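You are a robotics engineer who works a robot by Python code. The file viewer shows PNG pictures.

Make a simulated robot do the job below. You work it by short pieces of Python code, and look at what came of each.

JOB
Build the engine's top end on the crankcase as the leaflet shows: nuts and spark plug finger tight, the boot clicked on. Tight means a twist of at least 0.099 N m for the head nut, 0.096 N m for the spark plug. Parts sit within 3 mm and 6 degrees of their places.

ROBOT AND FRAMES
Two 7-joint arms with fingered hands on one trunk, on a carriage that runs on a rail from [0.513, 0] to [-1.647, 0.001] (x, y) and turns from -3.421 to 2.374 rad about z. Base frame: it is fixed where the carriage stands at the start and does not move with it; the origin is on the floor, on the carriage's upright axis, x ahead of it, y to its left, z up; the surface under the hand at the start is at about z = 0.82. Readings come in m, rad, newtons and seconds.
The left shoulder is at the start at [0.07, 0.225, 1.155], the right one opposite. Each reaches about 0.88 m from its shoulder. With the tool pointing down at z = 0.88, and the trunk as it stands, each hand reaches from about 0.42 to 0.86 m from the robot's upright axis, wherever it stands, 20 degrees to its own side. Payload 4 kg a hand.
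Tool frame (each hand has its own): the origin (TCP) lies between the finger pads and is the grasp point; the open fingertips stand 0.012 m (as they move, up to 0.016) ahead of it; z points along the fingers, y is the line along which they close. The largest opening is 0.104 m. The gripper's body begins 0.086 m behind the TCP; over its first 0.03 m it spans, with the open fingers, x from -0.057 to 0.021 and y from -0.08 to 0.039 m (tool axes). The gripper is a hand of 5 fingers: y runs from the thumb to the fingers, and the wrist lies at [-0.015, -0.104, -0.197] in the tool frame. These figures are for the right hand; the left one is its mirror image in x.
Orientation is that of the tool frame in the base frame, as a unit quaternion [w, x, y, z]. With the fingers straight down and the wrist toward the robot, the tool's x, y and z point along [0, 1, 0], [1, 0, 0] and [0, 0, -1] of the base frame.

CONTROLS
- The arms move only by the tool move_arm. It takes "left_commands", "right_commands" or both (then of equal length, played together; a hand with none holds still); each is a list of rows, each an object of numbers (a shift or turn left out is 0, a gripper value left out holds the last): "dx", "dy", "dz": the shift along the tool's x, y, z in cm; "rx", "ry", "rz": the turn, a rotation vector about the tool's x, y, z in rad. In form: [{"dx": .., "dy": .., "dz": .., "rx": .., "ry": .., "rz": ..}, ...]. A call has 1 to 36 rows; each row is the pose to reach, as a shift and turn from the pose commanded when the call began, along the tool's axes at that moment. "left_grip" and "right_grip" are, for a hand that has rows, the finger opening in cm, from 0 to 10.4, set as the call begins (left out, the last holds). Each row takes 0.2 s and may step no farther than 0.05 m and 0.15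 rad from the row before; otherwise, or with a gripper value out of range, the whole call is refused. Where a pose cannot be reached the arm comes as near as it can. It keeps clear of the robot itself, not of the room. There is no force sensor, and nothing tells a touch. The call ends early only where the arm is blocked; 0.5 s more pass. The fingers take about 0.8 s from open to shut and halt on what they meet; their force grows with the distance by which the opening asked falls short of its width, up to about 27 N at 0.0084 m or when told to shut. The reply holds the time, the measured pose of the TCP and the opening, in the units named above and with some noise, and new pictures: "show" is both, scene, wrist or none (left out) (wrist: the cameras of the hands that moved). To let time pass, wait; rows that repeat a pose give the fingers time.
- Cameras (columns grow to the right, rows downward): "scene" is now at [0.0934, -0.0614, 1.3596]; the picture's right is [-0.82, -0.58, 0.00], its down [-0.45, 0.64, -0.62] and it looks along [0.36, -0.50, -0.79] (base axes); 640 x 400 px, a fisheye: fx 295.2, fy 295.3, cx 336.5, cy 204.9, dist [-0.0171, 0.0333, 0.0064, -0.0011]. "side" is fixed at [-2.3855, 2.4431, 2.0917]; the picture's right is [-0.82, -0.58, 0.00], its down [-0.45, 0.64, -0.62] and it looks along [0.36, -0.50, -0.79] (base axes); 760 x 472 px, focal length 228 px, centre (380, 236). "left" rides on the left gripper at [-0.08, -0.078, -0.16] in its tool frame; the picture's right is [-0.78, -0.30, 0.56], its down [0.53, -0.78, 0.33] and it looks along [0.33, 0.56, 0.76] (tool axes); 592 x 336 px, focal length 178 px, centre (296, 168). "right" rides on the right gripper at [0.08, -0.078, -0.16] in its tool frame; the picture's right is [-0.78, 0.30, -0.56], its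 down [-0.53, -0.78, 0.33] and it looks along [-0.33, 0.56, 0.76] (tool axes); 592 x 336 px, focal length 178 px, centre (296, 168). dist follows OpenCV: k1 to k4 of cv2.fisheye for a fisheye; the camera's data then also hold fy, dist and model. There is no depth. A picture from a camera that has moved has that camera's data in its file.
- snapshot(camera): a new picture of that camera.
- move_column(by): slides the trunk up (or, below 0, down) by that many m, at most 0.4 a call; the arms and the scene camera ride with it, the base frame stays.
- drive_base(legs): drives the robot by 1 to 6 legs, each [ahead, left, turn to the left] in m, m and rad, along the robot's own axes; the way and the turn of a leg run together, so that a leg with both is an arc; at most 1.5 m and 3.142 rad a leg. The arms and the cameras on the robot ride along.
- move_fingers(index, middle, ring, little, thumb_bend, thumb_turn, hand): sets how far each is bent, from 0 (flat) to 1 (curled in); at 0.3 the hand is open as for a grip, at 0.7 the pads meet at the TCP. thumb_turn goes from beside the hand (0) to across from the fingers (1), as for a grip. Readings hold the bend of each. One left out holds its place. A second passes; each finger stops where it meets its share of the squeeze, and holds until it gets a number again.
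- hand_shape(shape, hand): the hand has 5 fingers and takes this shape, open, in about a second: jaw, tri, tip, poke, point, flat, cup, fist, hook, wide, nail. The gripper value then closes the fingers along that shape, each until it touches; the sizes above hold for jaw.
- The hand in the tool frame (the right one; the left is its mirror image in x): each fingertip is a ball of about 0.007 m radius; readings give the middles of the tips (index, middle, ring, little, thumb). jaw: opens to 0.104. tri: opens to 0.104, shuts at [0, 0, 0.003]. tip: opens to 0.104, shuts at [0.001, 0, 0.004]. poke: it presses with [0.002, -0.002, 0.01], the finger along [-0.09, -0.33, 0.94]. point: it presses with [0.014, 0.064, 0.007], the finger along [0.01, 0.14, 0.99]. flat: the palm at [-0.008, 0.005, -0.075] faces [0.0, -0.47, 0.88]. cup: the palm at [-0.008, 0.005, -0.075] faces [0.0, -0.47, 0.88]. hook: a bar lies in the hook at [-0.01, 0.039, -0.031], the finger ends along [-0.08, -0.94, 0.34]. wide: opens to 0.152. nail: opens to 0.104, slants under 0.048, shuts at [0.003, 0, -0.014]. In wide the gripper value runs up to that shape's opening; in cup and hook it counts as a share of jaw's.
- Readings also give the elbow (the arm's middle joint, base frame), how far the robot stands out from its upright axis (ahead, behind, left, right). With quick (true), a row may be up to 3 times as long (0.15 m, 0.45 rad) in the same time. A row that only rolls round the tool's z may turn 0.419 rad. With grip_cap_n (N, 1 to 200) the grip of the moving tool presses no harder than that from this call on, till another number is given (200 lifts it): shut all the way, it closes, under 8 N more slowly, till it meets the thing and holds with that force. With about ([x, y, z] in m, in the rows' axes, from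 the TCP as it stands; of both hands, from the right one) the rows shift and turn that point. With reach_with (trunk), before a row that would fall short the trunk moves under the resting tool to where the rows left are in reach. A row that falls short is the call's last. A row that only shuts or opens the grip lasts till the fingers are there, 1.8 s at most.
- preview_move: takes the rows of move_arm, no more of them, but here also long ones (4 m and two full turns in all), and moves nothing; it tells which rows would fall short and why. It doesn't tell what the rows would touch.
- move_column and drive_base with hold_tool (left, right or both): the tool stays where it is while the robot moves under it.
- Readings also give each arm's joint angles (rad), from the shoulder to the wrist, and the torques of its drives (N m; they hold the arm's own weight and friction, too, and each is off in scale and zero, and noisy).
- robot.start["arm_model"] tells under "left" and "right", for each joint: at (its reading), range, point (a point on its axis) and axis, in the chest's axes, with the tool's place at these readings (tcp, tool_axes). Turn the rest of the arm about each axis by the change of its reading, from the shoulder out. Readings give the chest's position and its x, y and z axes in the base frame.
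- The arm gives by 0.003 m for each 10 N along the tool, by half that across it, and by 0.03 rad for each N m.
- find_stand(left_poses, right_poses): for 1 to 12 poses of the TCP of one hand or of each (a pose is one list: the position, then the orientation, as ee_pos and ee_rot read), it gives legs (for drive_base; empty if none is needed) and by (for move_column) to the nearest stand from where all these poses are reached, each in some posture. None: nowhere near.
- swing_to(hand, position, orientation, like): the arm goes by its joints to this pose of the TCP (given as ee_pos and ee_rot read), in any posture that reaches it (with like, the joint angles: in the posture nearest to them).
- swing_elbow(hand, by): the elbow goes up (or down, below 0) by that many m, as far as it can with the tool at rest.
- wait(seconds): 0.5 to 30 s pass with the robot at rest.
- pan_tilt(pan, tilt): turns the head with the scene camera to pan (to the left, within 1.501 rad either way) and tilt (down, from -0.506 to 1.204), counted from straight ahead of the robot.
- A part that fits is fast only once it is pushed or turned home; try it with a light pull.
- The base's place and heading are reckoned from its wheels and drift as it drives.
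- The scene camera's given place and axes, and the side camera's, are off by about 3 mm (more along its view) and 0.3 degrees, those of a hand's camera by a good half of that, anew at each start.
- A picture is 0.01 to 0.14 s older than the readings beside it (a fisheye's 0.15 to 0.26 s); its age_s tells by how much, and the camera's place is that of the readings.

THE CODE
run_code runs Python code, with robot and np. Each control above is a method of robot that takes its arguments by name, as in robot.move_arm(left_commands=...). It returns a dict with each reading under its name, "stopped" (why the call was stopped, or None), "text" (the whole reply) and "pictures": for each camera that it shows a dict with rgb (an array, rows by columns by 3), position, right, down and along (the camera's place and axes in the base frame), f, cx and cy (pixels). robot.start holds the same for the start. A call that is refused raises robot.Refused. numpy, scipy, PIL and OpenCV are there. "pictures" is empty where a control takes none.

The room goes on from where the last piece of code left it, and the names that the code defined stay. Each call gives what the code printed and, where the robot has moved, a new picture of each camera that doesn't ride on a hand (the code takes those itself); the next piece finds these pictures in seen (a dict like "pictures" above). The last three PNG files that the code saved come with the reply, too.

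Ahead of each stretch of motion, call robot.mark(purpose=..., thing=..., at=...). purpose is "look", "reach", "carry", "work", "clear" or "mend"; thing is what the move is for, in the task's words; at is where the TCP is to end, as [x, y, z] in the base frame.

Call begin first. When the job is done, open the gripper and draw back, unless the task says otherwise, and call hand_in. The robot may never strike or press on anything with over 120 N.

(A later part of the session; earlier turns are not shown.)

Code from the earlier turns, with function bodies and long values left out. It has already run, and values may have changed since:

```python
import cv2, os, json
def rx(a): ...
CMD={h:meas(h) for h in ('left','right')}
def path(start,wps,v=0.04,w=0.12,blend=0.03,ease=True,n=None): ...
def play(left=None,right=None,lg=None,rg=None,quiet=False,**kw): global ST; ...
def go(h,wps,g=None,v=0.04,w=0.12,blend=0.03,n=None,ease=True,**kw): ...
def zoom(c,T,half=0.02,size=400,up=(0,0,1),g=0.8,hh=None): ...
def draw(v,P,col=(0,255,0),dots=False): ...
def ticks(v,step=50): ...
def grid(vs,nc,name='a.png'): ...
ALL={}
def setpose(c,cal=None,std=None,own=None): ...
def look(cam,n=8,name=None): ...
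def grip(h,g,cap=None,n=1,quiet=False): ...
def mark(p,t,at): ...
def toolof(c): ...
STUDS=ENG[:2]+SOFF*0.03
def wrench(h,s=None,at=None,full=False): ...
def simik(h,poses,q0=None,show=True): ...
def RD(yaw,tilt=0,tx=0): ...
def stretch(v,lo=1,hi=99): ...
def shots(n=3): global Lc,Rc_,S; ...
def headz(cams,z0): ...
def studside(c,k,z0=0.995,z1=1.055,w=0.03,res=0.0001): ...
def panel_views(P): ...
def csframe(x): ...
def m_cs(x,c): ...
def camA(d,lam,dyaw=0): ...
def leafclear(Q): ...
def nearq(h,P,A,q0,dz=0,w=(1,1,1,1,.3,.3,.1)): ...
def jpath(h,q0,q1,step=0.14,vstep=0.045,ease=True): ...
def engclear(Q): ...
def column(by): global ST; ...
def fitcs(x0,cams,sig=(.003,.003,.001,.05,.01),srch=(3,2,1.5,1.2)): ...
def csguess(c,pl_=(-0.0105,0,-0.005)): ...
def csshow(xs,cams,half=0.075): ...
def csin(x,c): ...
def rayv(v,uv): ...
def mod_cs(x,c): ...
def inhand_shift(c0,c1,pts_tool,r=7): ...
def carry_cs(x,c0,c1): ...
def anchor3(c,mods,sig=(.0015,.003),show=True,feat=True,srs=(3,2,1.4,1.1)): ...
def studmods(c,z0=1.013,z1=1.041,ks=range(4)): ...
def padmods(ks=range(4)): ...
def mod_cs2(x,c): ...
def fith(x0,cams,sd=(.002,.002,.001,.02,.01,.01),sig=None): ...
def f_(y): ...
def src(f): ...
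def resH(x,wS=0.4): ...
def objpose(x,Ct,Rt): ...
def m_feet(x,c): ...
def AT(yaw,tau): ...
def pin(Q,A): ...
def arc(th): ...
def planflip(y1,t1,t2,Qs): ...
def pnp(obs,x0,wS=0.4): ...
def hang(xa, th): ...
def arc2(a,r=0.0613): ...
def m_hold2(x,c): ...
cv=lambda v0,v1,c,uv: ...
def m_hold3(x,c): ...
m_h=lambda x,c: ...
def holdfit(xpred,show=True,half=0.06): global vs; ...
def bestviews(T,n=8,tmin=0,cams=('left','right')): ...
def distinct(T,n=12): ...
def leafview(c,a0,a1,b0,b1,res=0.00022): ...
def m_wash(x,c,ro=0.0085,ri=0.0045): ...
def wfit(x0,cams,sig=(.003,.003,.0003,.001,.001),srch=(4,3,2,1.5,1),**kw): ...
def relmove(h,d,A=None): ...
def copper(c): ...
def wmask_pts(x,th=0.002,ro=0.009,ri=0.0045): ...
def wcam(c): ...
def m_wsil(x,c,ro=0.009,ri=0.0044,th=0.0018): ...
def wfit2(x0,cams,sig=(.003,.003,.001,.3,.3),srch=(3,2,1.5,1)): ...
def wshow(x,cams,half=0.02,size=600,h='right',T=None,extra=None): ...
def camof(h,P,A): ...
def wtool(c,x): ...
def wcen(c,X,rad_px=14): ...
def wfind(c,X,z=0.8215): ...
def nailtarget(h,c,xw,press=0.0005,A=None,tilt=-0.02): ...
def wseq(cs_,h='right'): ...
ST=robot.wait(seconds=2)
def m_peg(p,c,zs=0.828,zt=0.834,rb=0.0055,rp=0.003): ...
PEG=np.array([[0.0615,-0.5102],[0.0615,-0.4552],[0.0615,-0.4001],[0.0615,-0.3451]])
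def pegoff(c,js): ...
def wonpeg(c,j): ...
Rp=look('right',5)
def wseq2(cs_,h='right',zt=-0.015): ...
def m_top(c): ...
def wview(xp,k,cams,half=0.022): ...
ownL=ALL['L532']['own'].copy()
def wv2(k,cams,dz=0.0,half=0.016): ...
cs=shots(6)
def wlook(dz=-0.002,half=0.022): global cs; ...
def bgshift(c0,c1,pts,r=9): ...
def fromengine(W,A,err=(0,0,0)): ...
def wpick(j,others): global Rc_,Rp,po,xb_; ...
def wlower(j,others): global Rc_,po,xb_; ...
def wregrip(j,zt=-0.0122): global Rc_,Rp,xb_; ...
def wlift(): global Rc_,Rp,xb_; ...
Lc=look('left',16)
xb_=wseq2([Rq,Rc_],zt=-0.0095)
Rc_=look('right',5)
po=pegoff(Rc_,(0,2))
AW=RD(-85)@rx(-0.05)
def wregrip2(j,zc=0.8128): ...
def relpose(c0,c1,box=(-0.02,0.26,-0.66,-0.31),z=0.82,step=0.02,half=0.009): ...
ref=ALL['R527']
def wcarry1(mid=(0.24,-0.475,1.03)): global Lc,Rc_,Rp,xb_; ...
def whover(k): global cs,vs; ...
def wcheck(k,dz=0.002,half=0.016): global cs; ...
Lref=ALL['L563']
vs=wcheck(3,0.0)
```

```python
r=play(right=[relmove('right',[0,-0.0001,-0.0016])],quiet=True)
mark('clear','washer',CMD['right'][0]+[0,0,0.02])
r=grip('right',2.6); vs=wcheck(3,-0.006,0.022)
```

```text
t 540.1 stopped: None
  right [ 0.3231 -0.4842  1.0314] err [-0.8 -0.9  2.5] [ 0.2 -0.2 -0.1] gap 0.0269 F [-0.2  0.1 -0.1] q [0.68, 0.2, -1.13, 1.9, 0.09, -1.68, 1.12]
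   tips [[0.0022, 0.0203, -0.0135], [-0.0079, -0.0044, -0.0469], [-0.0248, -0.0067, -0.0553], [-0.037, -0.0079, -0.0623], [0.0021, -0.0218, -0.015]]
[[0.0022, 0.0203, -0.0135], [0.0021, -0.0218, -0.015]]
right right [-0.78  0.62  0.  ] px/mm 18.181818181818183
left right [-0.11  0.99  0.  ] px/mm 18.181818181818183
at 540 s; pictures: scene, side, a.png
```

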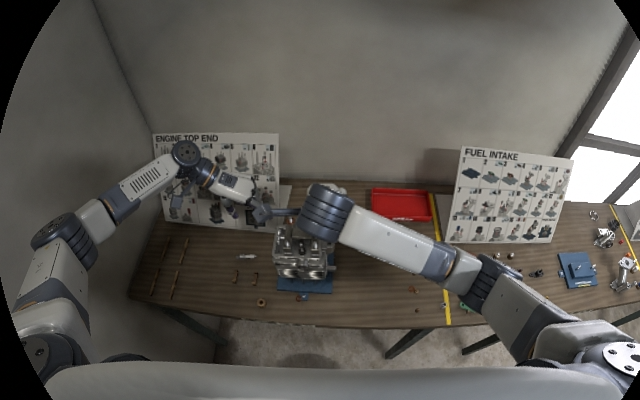

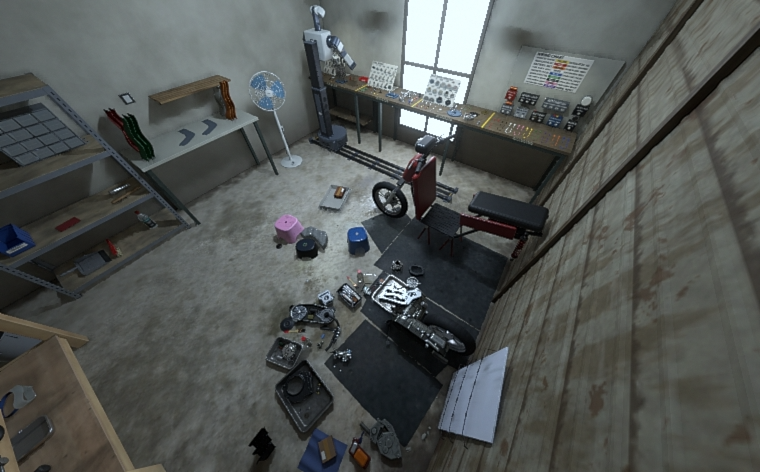

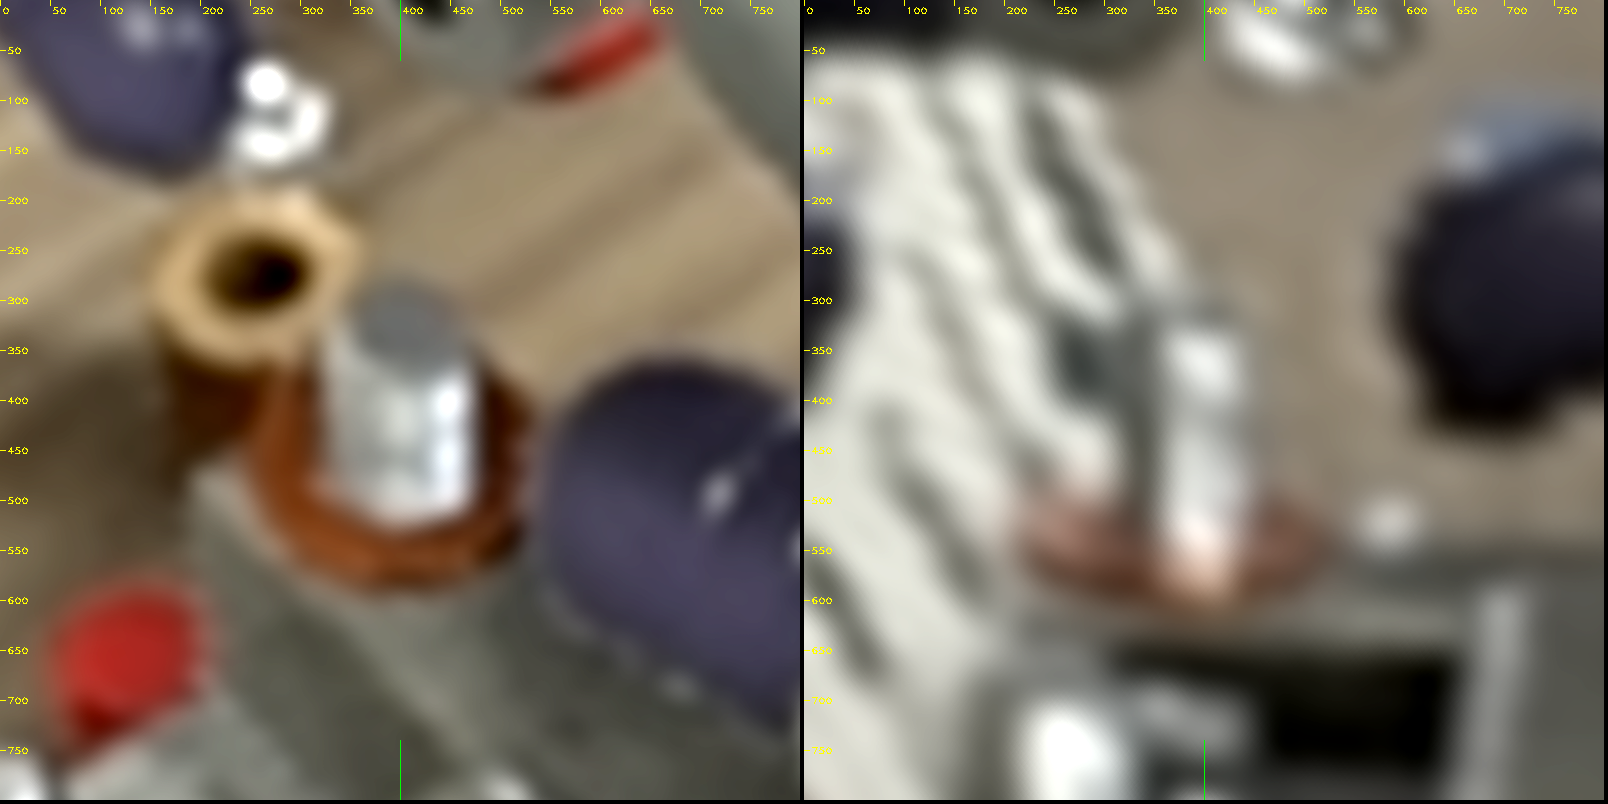

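```python
c=ALL['R565']; x_=wfind(c,np.array([0.0735,-0.407,0.8215])); po_=pegoff(c,(2,)); W2=np.r_[x_[:2]-po_,0.8215]; d=PEG[2]-W2[:2]; print(W2,np.linalg.norm(d))
yw=np.degrees(np.arctan2(d[1],d[0]))+90-360; print(yw)
A2=RD(yw)@rx(-0.02)
mark('reach','washer',W2)
pr=fromengine(W2,A2,(-0.0009,-0.0025,0.001)); print(len(pr)); print(simik('right',pr,show=False)[-1])
r=play(right=pr,rg=2.6); Rc_=look('right',6)
xw=wfind(Rc_,W2); print(xw,wtool(Rc_,xw)); F0r=wrench('right'); wshow(xw,[Rc_],0.035)
```

```text
fit [('R565', 40, 0.5)]
  peg offsets [[-0.2, 0.4]]
[ 0.0734 -0.4087  0.8215] 0.014656089979740416
-125.91684230824302
12
[ 0.1601  0.6327 -1.0283  1.8296 -0.2042 -1.4641  1.761  -0.1373 -0.1409  1.0978]
t 543.0 stopped: None
  right [ 0.0708 -0.4036  0.8217] err [-1.4  1.8  0.6] [-0.  -0.2  0.2] gap 0.0267 F [-0.2  0.5  0.8] q [0.16, 0.64, -1.03, 1.84, -0.2, -1.46, 1.77]
  fit [('R589', 41, 0.4)]
[ 0.0736 -0.4066  0.8215 -0.      0.    ] [0.0053 0.0015 0.0005]
at 543 s; pictures: scene, side, a.png
```

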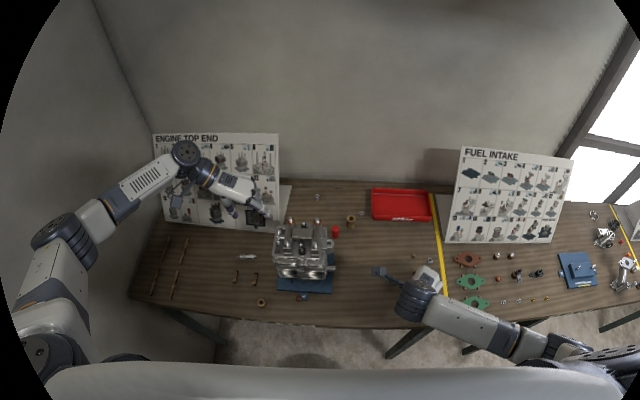

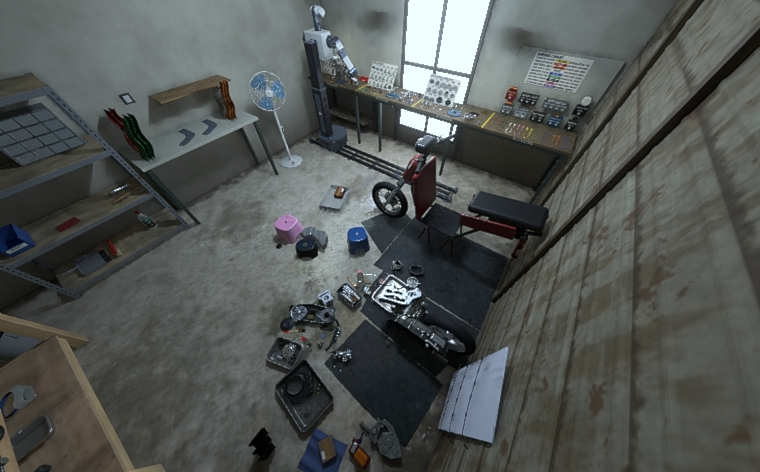

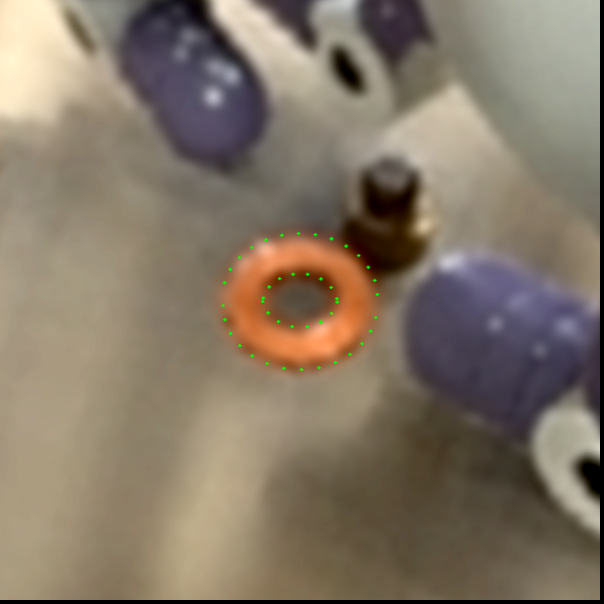

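```python
def wpick(j,others,away=0.0):
    global Rp,Rc_,xb_,po
    po=pegoff(Rc_,others); P_a=toolof(Rc_)[0]; dW=PEG[j]+po-xw[:2]
    tg=nailtarget('right',Rc_,xw,press=0.0026,tilt=0); tg=(tg[0]-tg[1][:,0]*0.0005,tg[1])
    r=go('right',[tg],n=2); print(wrench('right')-F0r)
    r=grip('right',0,cap=4); Rp=look('right',4)
    P0,Ac=CMD['right']; x_=wseq([Rp]); po=pegoff(Rp,others); pin_=wtool(Rp,x_)+[0.0016,-0.0052,0]
    dxy=PEG[j]+po-(toolof(Rp)[0]+Ac@pin_)[:2]; e=-dxy/np.linalg.norm(dxy)*away
    tgt=P0+np.r_[dxy,0.0195]
    mark('carry','washer',tgt)
    r=play(right=[(P0+np.r_[e,0.009],Ac),(np.r_[P0[:2]+0.2*dxy,tgt[2]],Ac),(tgt,Ac)],grip_cap_n=1)
    Rc_=look('right',6); xb_=wseq([Rp,Rc_]); po=pegoff(Rc_,others); print('washer-peg',((xb_[:2]-PEG[j]-po)*1000).round(1),xb_[2])
j=2; wpick(j,(0,1),0.001)
```

```text
peg offsets [[0.6, 2.0], [0.7, 1.9]]
t 543.6 stopped: None
  right [ 0.072  -0.4069  0.8129] err [-1.1  1.7  2.7] [-0.  -0.2  0.2] gap 0.027 F [ 0.2 -1.  -3.3] q [0.16, 0.62, -1.03, 1.8, -0.2, -1.44, 1.77]
[ 0.3363 -1.5039 -4.0821]
t 544.4 stopped: None
  right [ 0.0719 -0.4071  0.8129] err [-1.2  1.5  2.7] [ 0.  -0.1  0. ] gap 0.0153 F [ 0.3  0.6 -3.1] q [0.17, 0.62, -1.03, 1.8, -0.21, -1.44, 1.77]
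   tips [[0.0036, 0.0142, -0.0136], [-0.0079, -0.0044, -0.0469], [-0.0248, -0.0067, -0.0553], [-0.037, -0.0079, -0.0623], [0.003, -0.0156, -0.0144]]
R590 544.4 [ 0.5 -0.4 -7.9] [0.12 0.12] tips y 0.0142 -0.0156 gap 0.0153
  peg offsets [[1.4, -0.2], [1.5, -0.1]]
t 545.5 stopped: None
  right [ 0.058  -0.4036  0.8306] err [-0.3  0.5  0.9] [-0.  -0.2  0.2] gap 0.0112 F [-0.   0.1  0. ] q [0.15, 0.68, -1.01, 1.87, -0.18, -1.46, 1.75]
R590 544.4 [ 0.5 -0.4 -7.9] [0.12 0.12] tips y 0.0142 -0.0156 gap 0.0153
R591 545.5 [ 2.3 -2.7 -7.9] [-0.14 -0.09] tips y 0.0121 -0.0153 gap 0.0112
  peg offsets [[-0.6, 0.5], [-0.1, 0.7]]
washer-peg [-0.1 -3.1] 0.8395245167929788
at 545 s; pictures: scene, side, a.png
```

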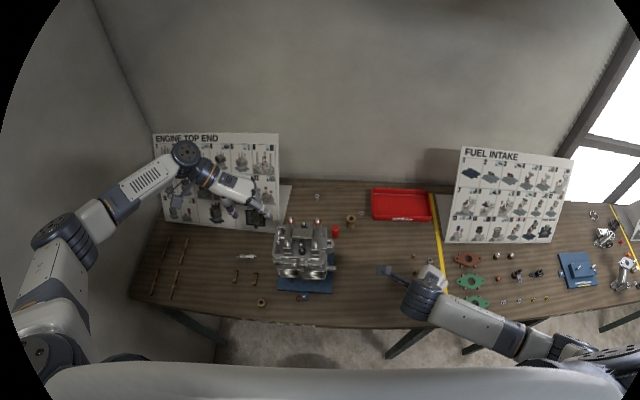

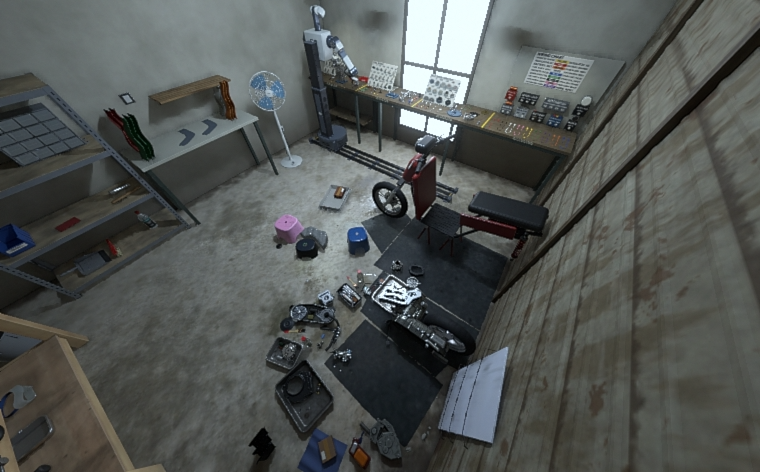

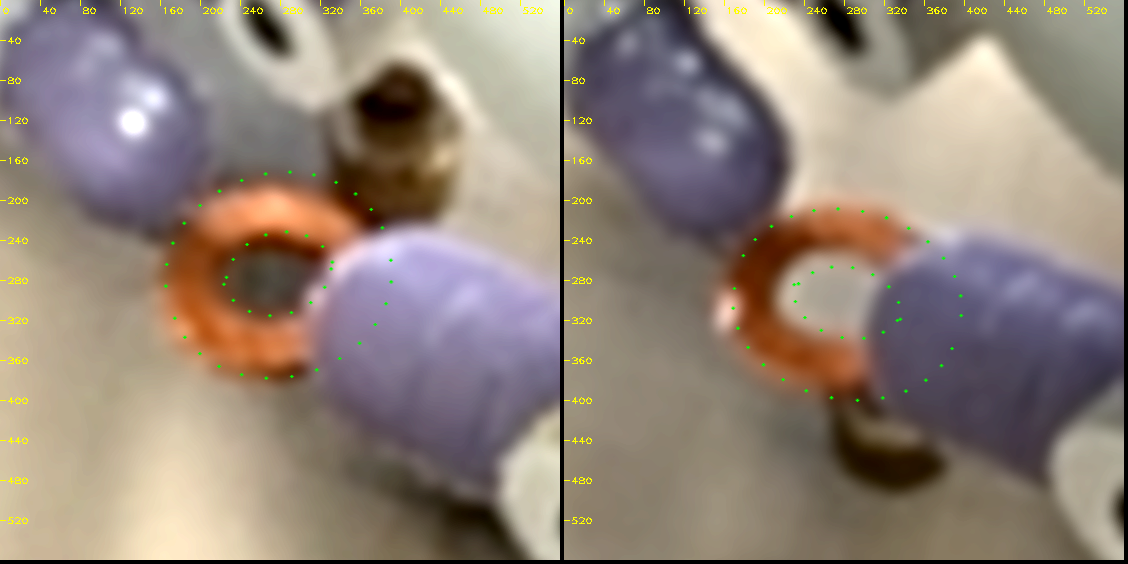

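```python
r=play(right=[relmove('right',[0.00055,0.0044,-0.0015]),relmove('right',[0.00055,0.0044,-0.0045]),relmove('right',[0.00055,0.0044,-0.0098])]); Rq=Rc_; Rc_=look('right',6); xb_=wseq([Rq,Rc_]); po=pegoff(Rc_,(0,1)); print('washer-peg',((xb_[:2]-PEG[j]-po)*1000).round(1),xb_[2])
```

```text
t 546.4 stopped: None
  right [ 0.0589 -0.401   0.8232] err [ 0.  -1.3  3.3] [-0.2 -0.4  0. ] gap 0.0119 F [-1.  -3.  -7.9] q [0.14, 0.67, -1.01, 1.86, -0.2, -1.44, 1.76]
R591 545.5 [ 2.3 -2.7 -7.9] [-0.14 -0.09] tips y 0.0121 -0.0153 gap 0.0112
R592 546.4 [ 3.2  0.3 -7.9] [ 0.33 -0.02] tips y 0.0121 -0.0153 gap 0.0119
  peg offsets [[1.0, 0.6], [0.9, 1.0]]
washer-peg [-0.  -1.4] 0.8325786634528687
at 546 s; pictures: scene, side, a.png
```

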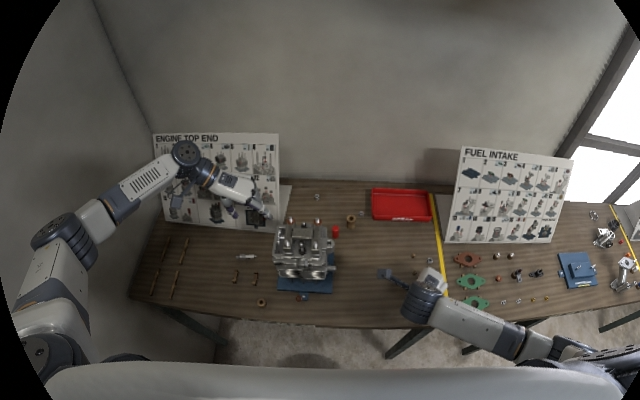

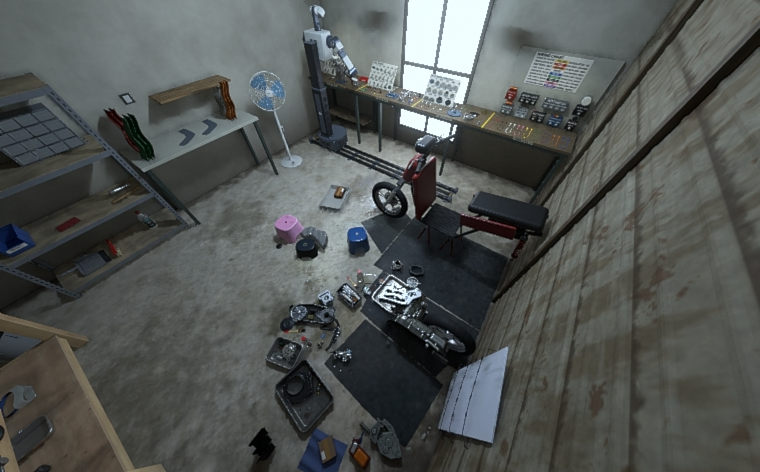

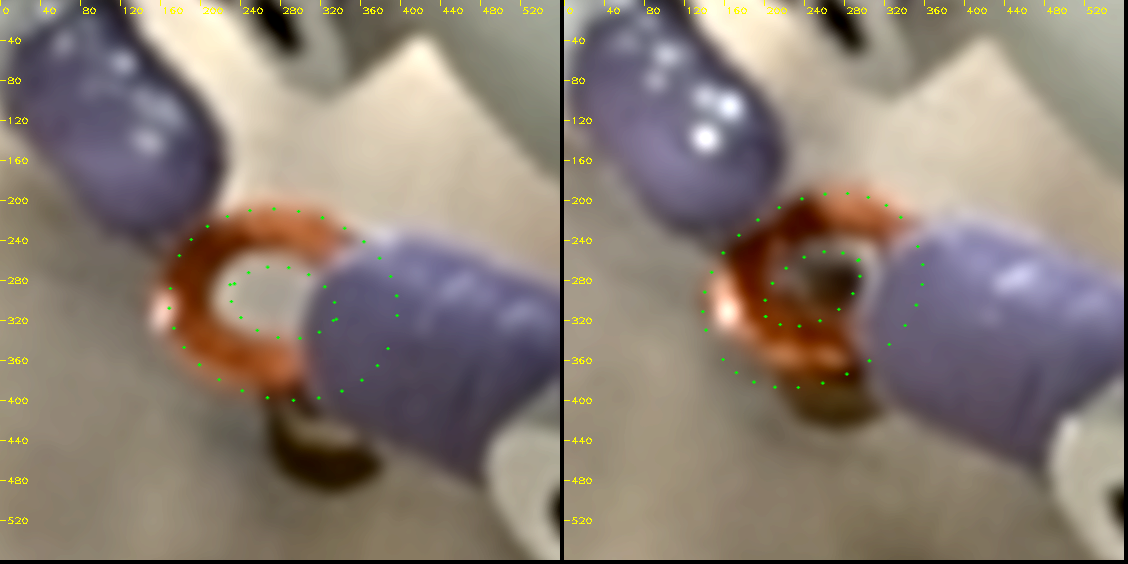

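```python
Rc_=look('right',20)
vs=[]
for c,jj in ((Rc_,2),(ALL['R566'],1)):
    po_=pegoff(c,(0,1) if jj==2 else (0,2)); v=stretch(zoom(c,np.r_[PEG[jj]+po_,0.83],0.018,800,g=0.6),0.2,99.7); draw(v,m_peg(PEG[jj]+po_,c,0.828,0.833)[0],dots=True); vs.append(v)
grid(vs,2,'a.png'); print(wrench('right',full=True))
```

```text
peg offsets [[1.0, 0.6], [0.9, 1.0]]
  peg offsets [[0.3, -0.5], [0.3, 0.0]]
[-0.4344 -2.2995 -8.455  -0.3176  0.185  -0.0382]
at 546 s; pictures: a.png
```

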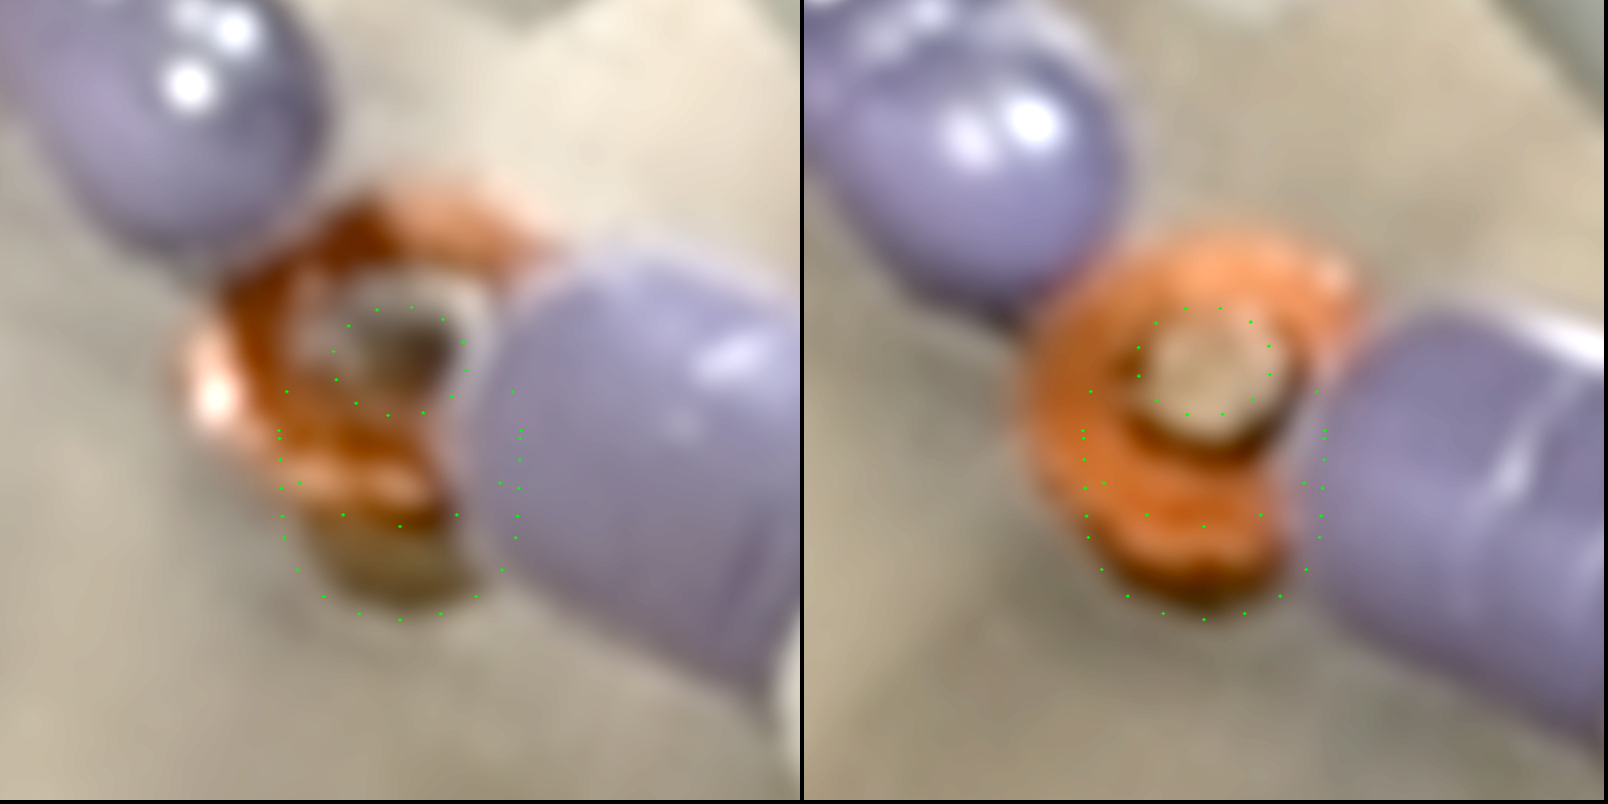

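```python
P0,Ac=CMD['right']; e=-Ac[:,1]*0.0017; e[2]=0
r=play(right=[(P0+[0,0,0.0022],Ac),(P0+e+[0,0,0.0026],Ac),(P0+e+[0,0,0.0003],Ac)]); Rq=Rc_; Rc_=look('right',10)
vs=[]
for c in (Rq,Rc_):
    po=pegoff(c,(0,1)); v=stretch(zoom(c,np.r_[PEG[2]+po,0.83],0.018,700,g=0.6),0.2,99.7); draw(v,m_peg(PEG[2]+po,c,0.828,0.833)[0],dots=True); vs.append(v)
grid(vs,2,'a.png')
```

```text
t 547.2 stopped: None
  right [ 0.0592 -0.4     0.8205] err [-0.7 -1.7  0.3] [ 0.  -0.1  0. ] gap 0.0111 F [ 0.1 -0.6 -0.9] q [0.13, 0.67, -1.01, 1.85, -0.2, -1.44, 1.76]
  peg offsets [[1.0, 0.6], [0.9, 1.0]]
  peg offsets [[-1.3, 1.0], [-1.0, 0.9]]
at 547 s; pictures: scene, side, a.png
```

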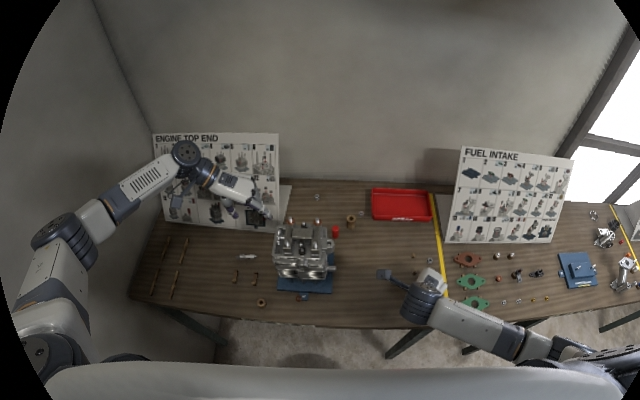

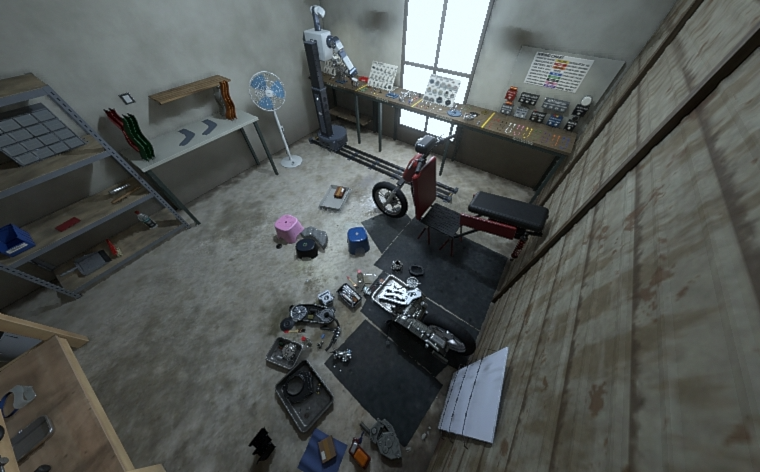

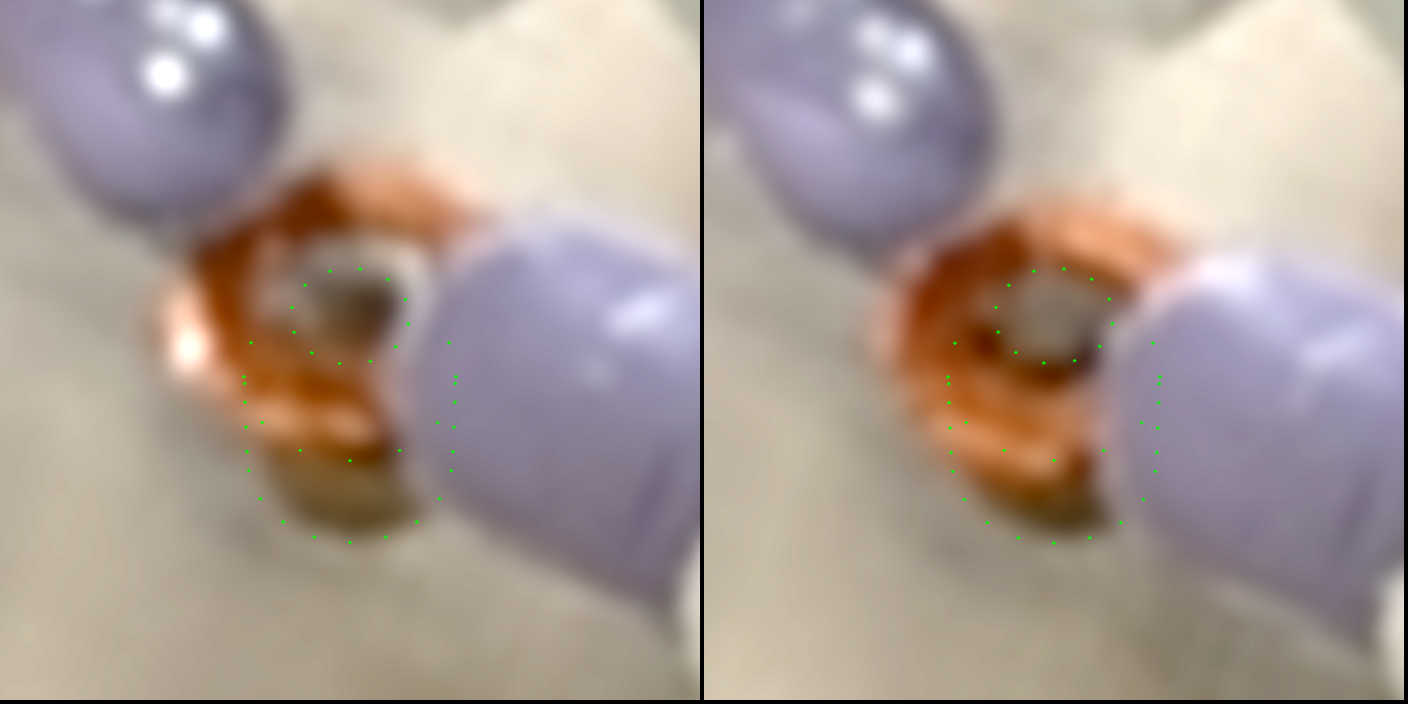

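```python
Rq=wregrip2(j,0.8132)
for c in (ALL['R573'],ALL['R574'],ALL['R590'],Rq):
    P_,A_,n_=relpose(ref,c); print(c['name'],(P_*1000).round(1),n_,'ee',c['st']['right_ee_pos'],'raw',toolof(c)[0].round(4),A_[2].round(3))
```

```text
t 548.6 stopped: None
  right [ 0.0589 -0.4013  0.8149] err [ 0.5 -0.8  1.7] [ 0.1 -0.1  0.1] gap 0.0239 F [ 0.1 -0.3 -0.8] q [0.13, 0.65, -1.02, 1.83, -0.24, -1.44, 1.78]
on peg [  1.5  -2.  -11.9]
R573 [  57.6 -460.4  814. ] 123 ee [0.0592, -0.4602, 0.8142] raw [ 0.0597 -0.4596  0.8136] [ 0.006  0.044 -0.999]
R574 [  56.7 -459.9  812.9] 115 ee [0.0588, -0.4593, 0.8123] raw [ 0.0573 -0.4585  0.8152] [ 0.008  0.043 -0.999]
R590 [  69.9 -408.4  811.1] 59 ee [0.0719, -0.4071, 0.8129] raw [ 0.0727 -0.4081  0.813 ] [ 0.01   0.016 -1.   ]
R595 [  55.7 -403.2  813.4] 62 ee [0.0589, -0.4013, 0.8149] raw [ 0.0587 -0.4013  0.8172] [ 0.011  0.043 -0.999]
at 549 s; pictures: scene, side, a.png
```

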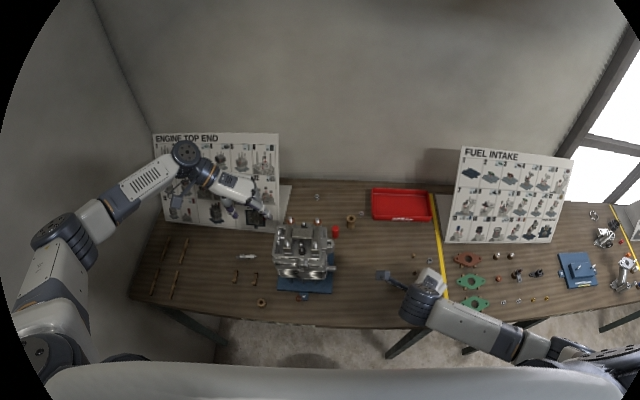

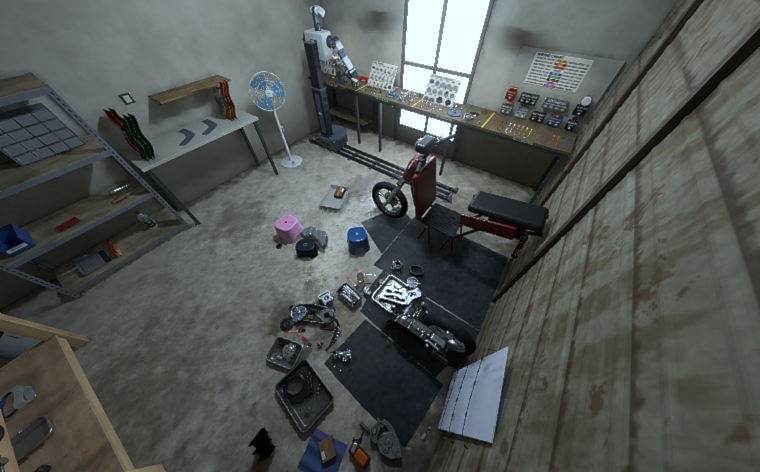

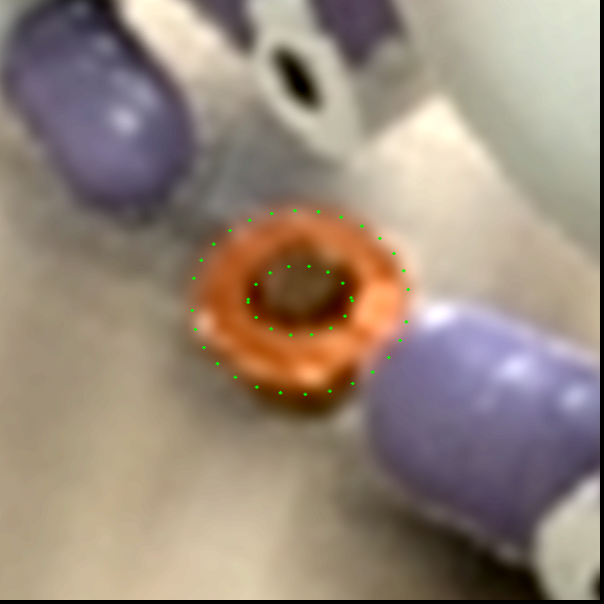

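```python
r=play(right=[relmove('right',[0,0,-0.0013])],quiet=True)
k=0; wcarry1((0.25,-0.42,1.035))
```

```text
t 550.5 stopped: None
  right [ 0.0584 -0.4026  0.8129] err [-0.  -2.1  1. ] [ 0.1 -0.1  0.1] gap 0.0148 F [ 0.   0.  -0.3] q [0.13, 0.65, -1.02, 1.82, -0.25, -1.43, 1.78]
   tips [[0.0033, 0.0115, -0.0127], [-0.0071, -0.0029, -0.0488], [-0.0252, -0.0074, -0.0557], [-0.0356, -0.0075, -0.0627], [0.0034, -0.0179, -0.0151]]
t 553.4 stopped: None
  right [ 0.2509 -0.4206  1.0344] err [ 0.9 -0.6 -0.6] [0.1 0.  0.2] gap 0.0135 F [ 0.3 -0.3 -0.2] q [0.55, 0.42, -1.12, 2.23, 0.06, -1.76, 1.13]
R596 550.5 [  2.   -1.9 -14.9] [0.21 0.07] tips [ 0.0033  0.0115 -0.0127] [ 0.0034 -0.0179 -0.0151] gap 0.0148
R597 553.4 [  1.9  -2.8 -15. ] [-0.04 -0.23] tips [ 0.0033  0.0115 -0.0127] [ 0.0034 -0.0179 -0.0151] gap 0.0135
at 553 s; pictures: scene, side, a.png, b.png
```

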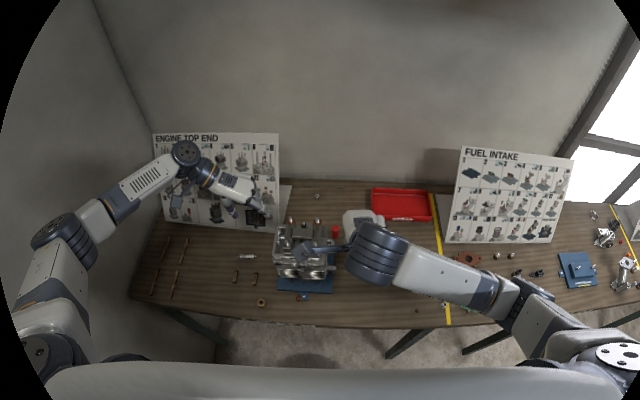

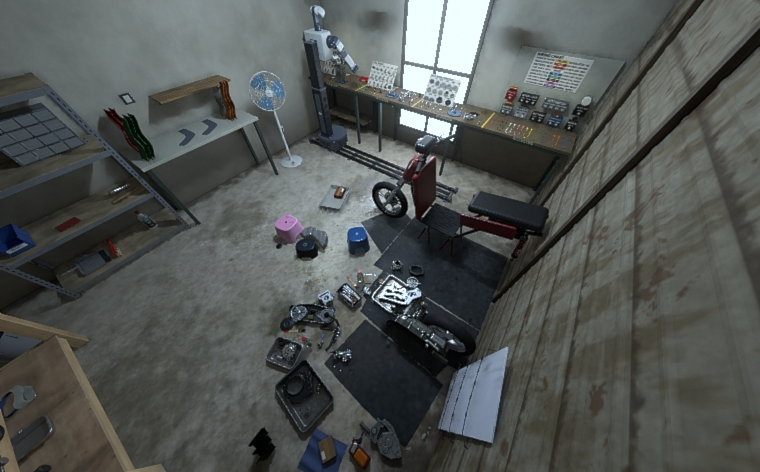

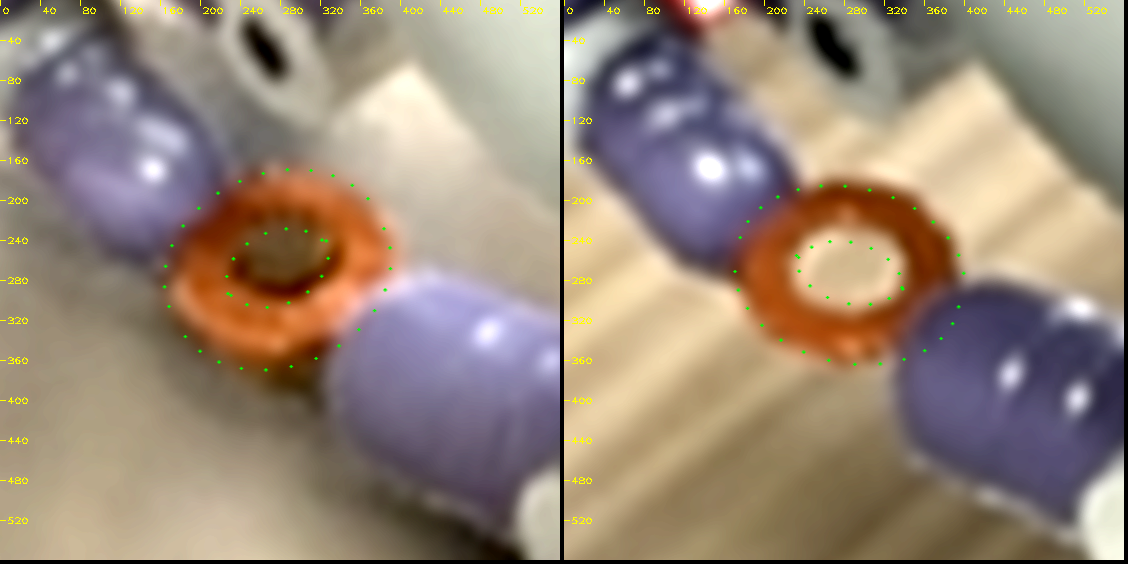

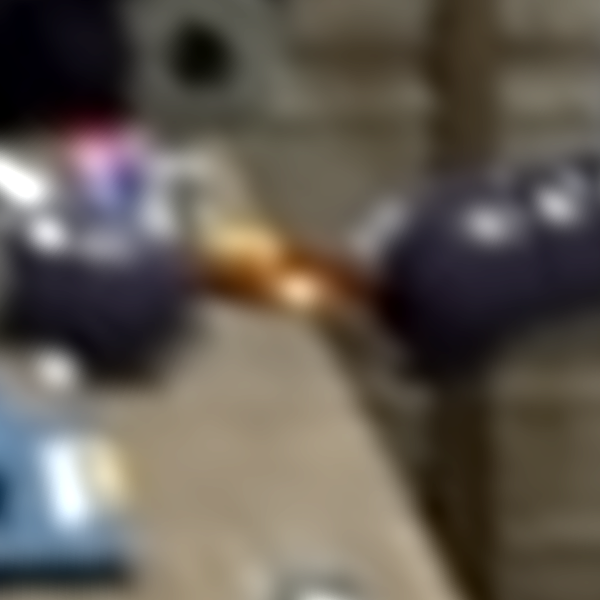

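```python
def whover(k,A,off):
    tgt=np.r_[STUDS[k]+off,1.0335]; mark('carry','washer',tgt)
    pr=path(CMD['right'],[(tgt+[-0.028,0,0.015],A),(tgt+[0,0,0.004],A),(tgt,A)],0.026,0.12,0.012); print(len(pr))
    r=play(right=pr); return wcheck(k)
k=2; vs=whover(k,RD(-85)@rx(0.08),np.array([-0.0012,-0.0017]))
```

```text
5
t 554.9 stopped: None
  right [ 0.3254 -0.4228  1.0346] err [-0.2 -1.6  1.1] [0.1 0.  0.3] gap 0.0135 F [-0.1 -0.4 -0.4] q [0.62, 0.17, -1.13, 2.01, 0.14, -1.85, 1.13]
[[0.0033, 0.0115, -0.0127], [0.0034, -0.0179, -0.0151]]
right right [-0.68  0.73  0.  ] px/mm 25.0
left right [ 0.1  1.  -0. ] px/mm 25.0
at 555 s; pictures: scene, side, a.png
```

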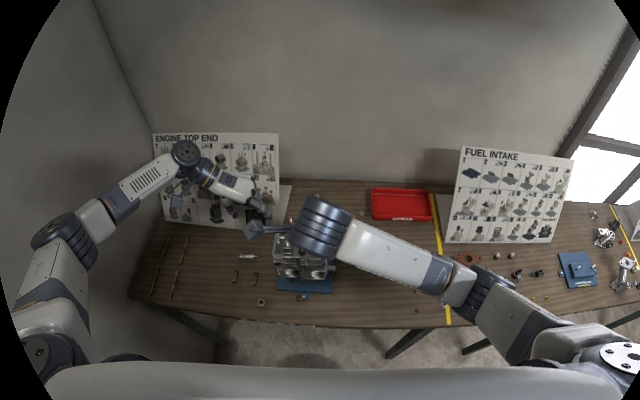

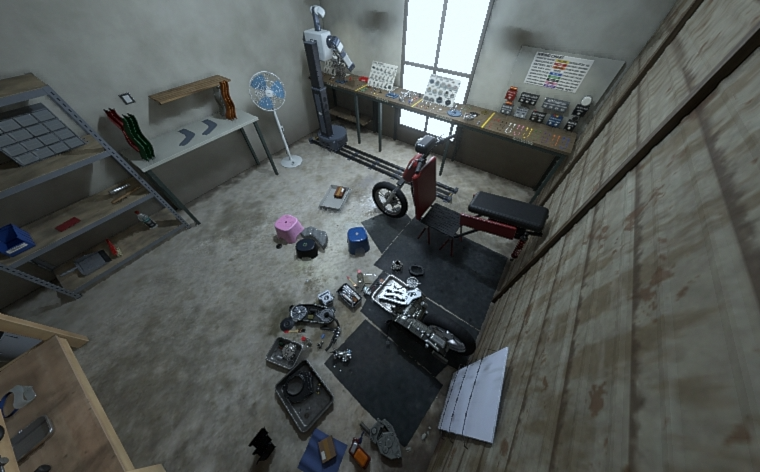

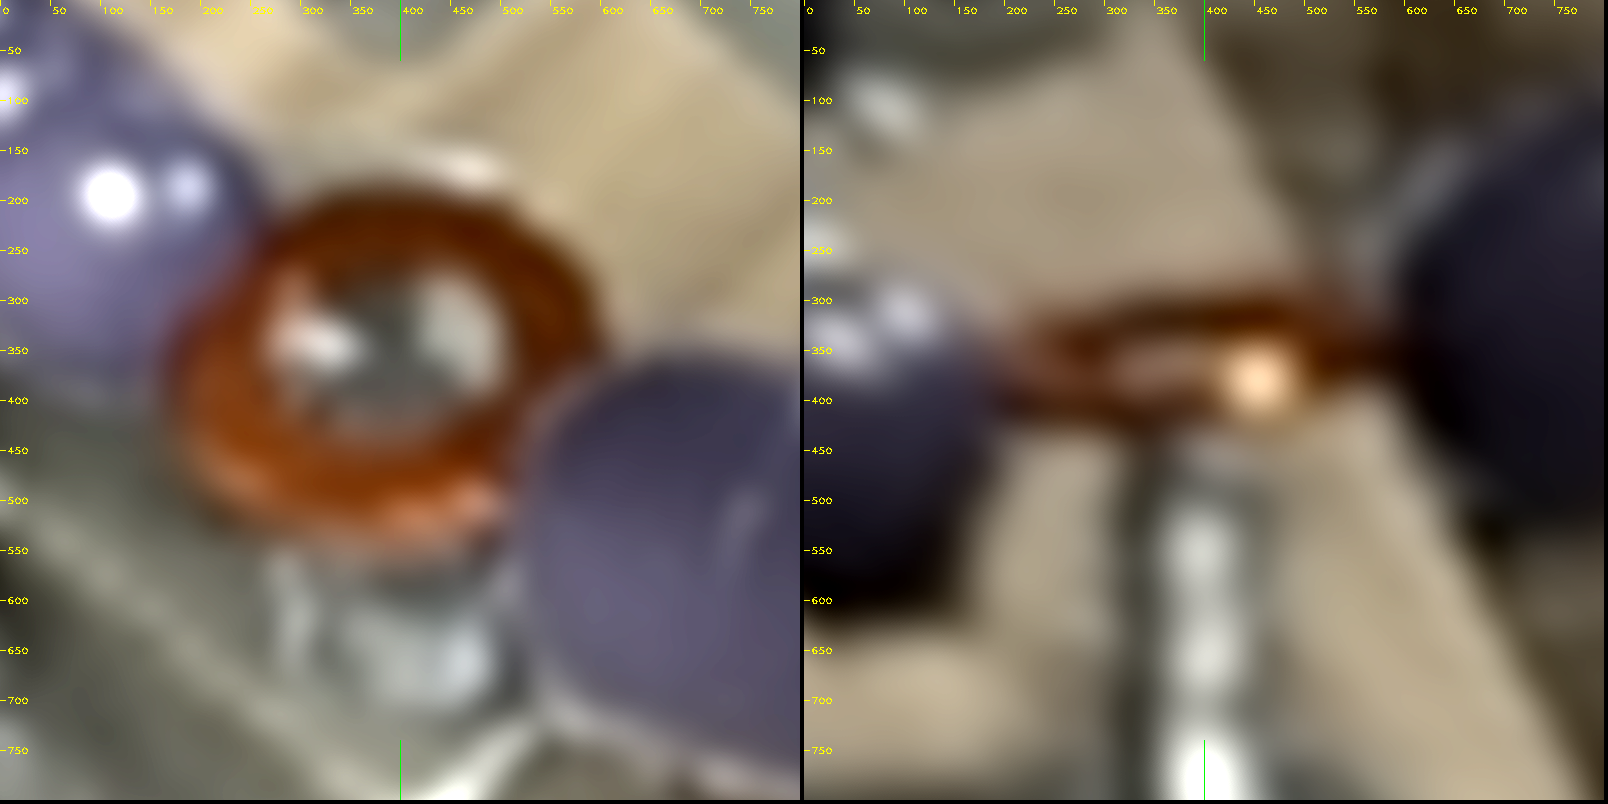

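```python
r=play(right=[relmove('right',[-0.0006,-0.0003,-0.0012]),relmove('right',[-0.0006,-0.0003,-0.0032])]); vs=wcheck(k,0.0)
```

```text
t 555.7 stopped: None
  right [ 0.3236 -0.4231  1.0308] err [-1.4 -1.6  0.5] [ 0.  -0.1  0.3] gap 0.0135 F [ 0.  -0.6 -1. ] q [0.62, 0.18, -1.13, 2.01, 0.14, -1.84, 1.13]
[[0.0033, 0.0115, -0.0127], [0.0034, -0.0179, -0.0151]]
right right [-0.7   0.72  0.  ] px/mm 25.0
left right [ 0.1  1.  -0. ] px/mm 25.0
at 556 s; pictures: scene, side, a.png
```

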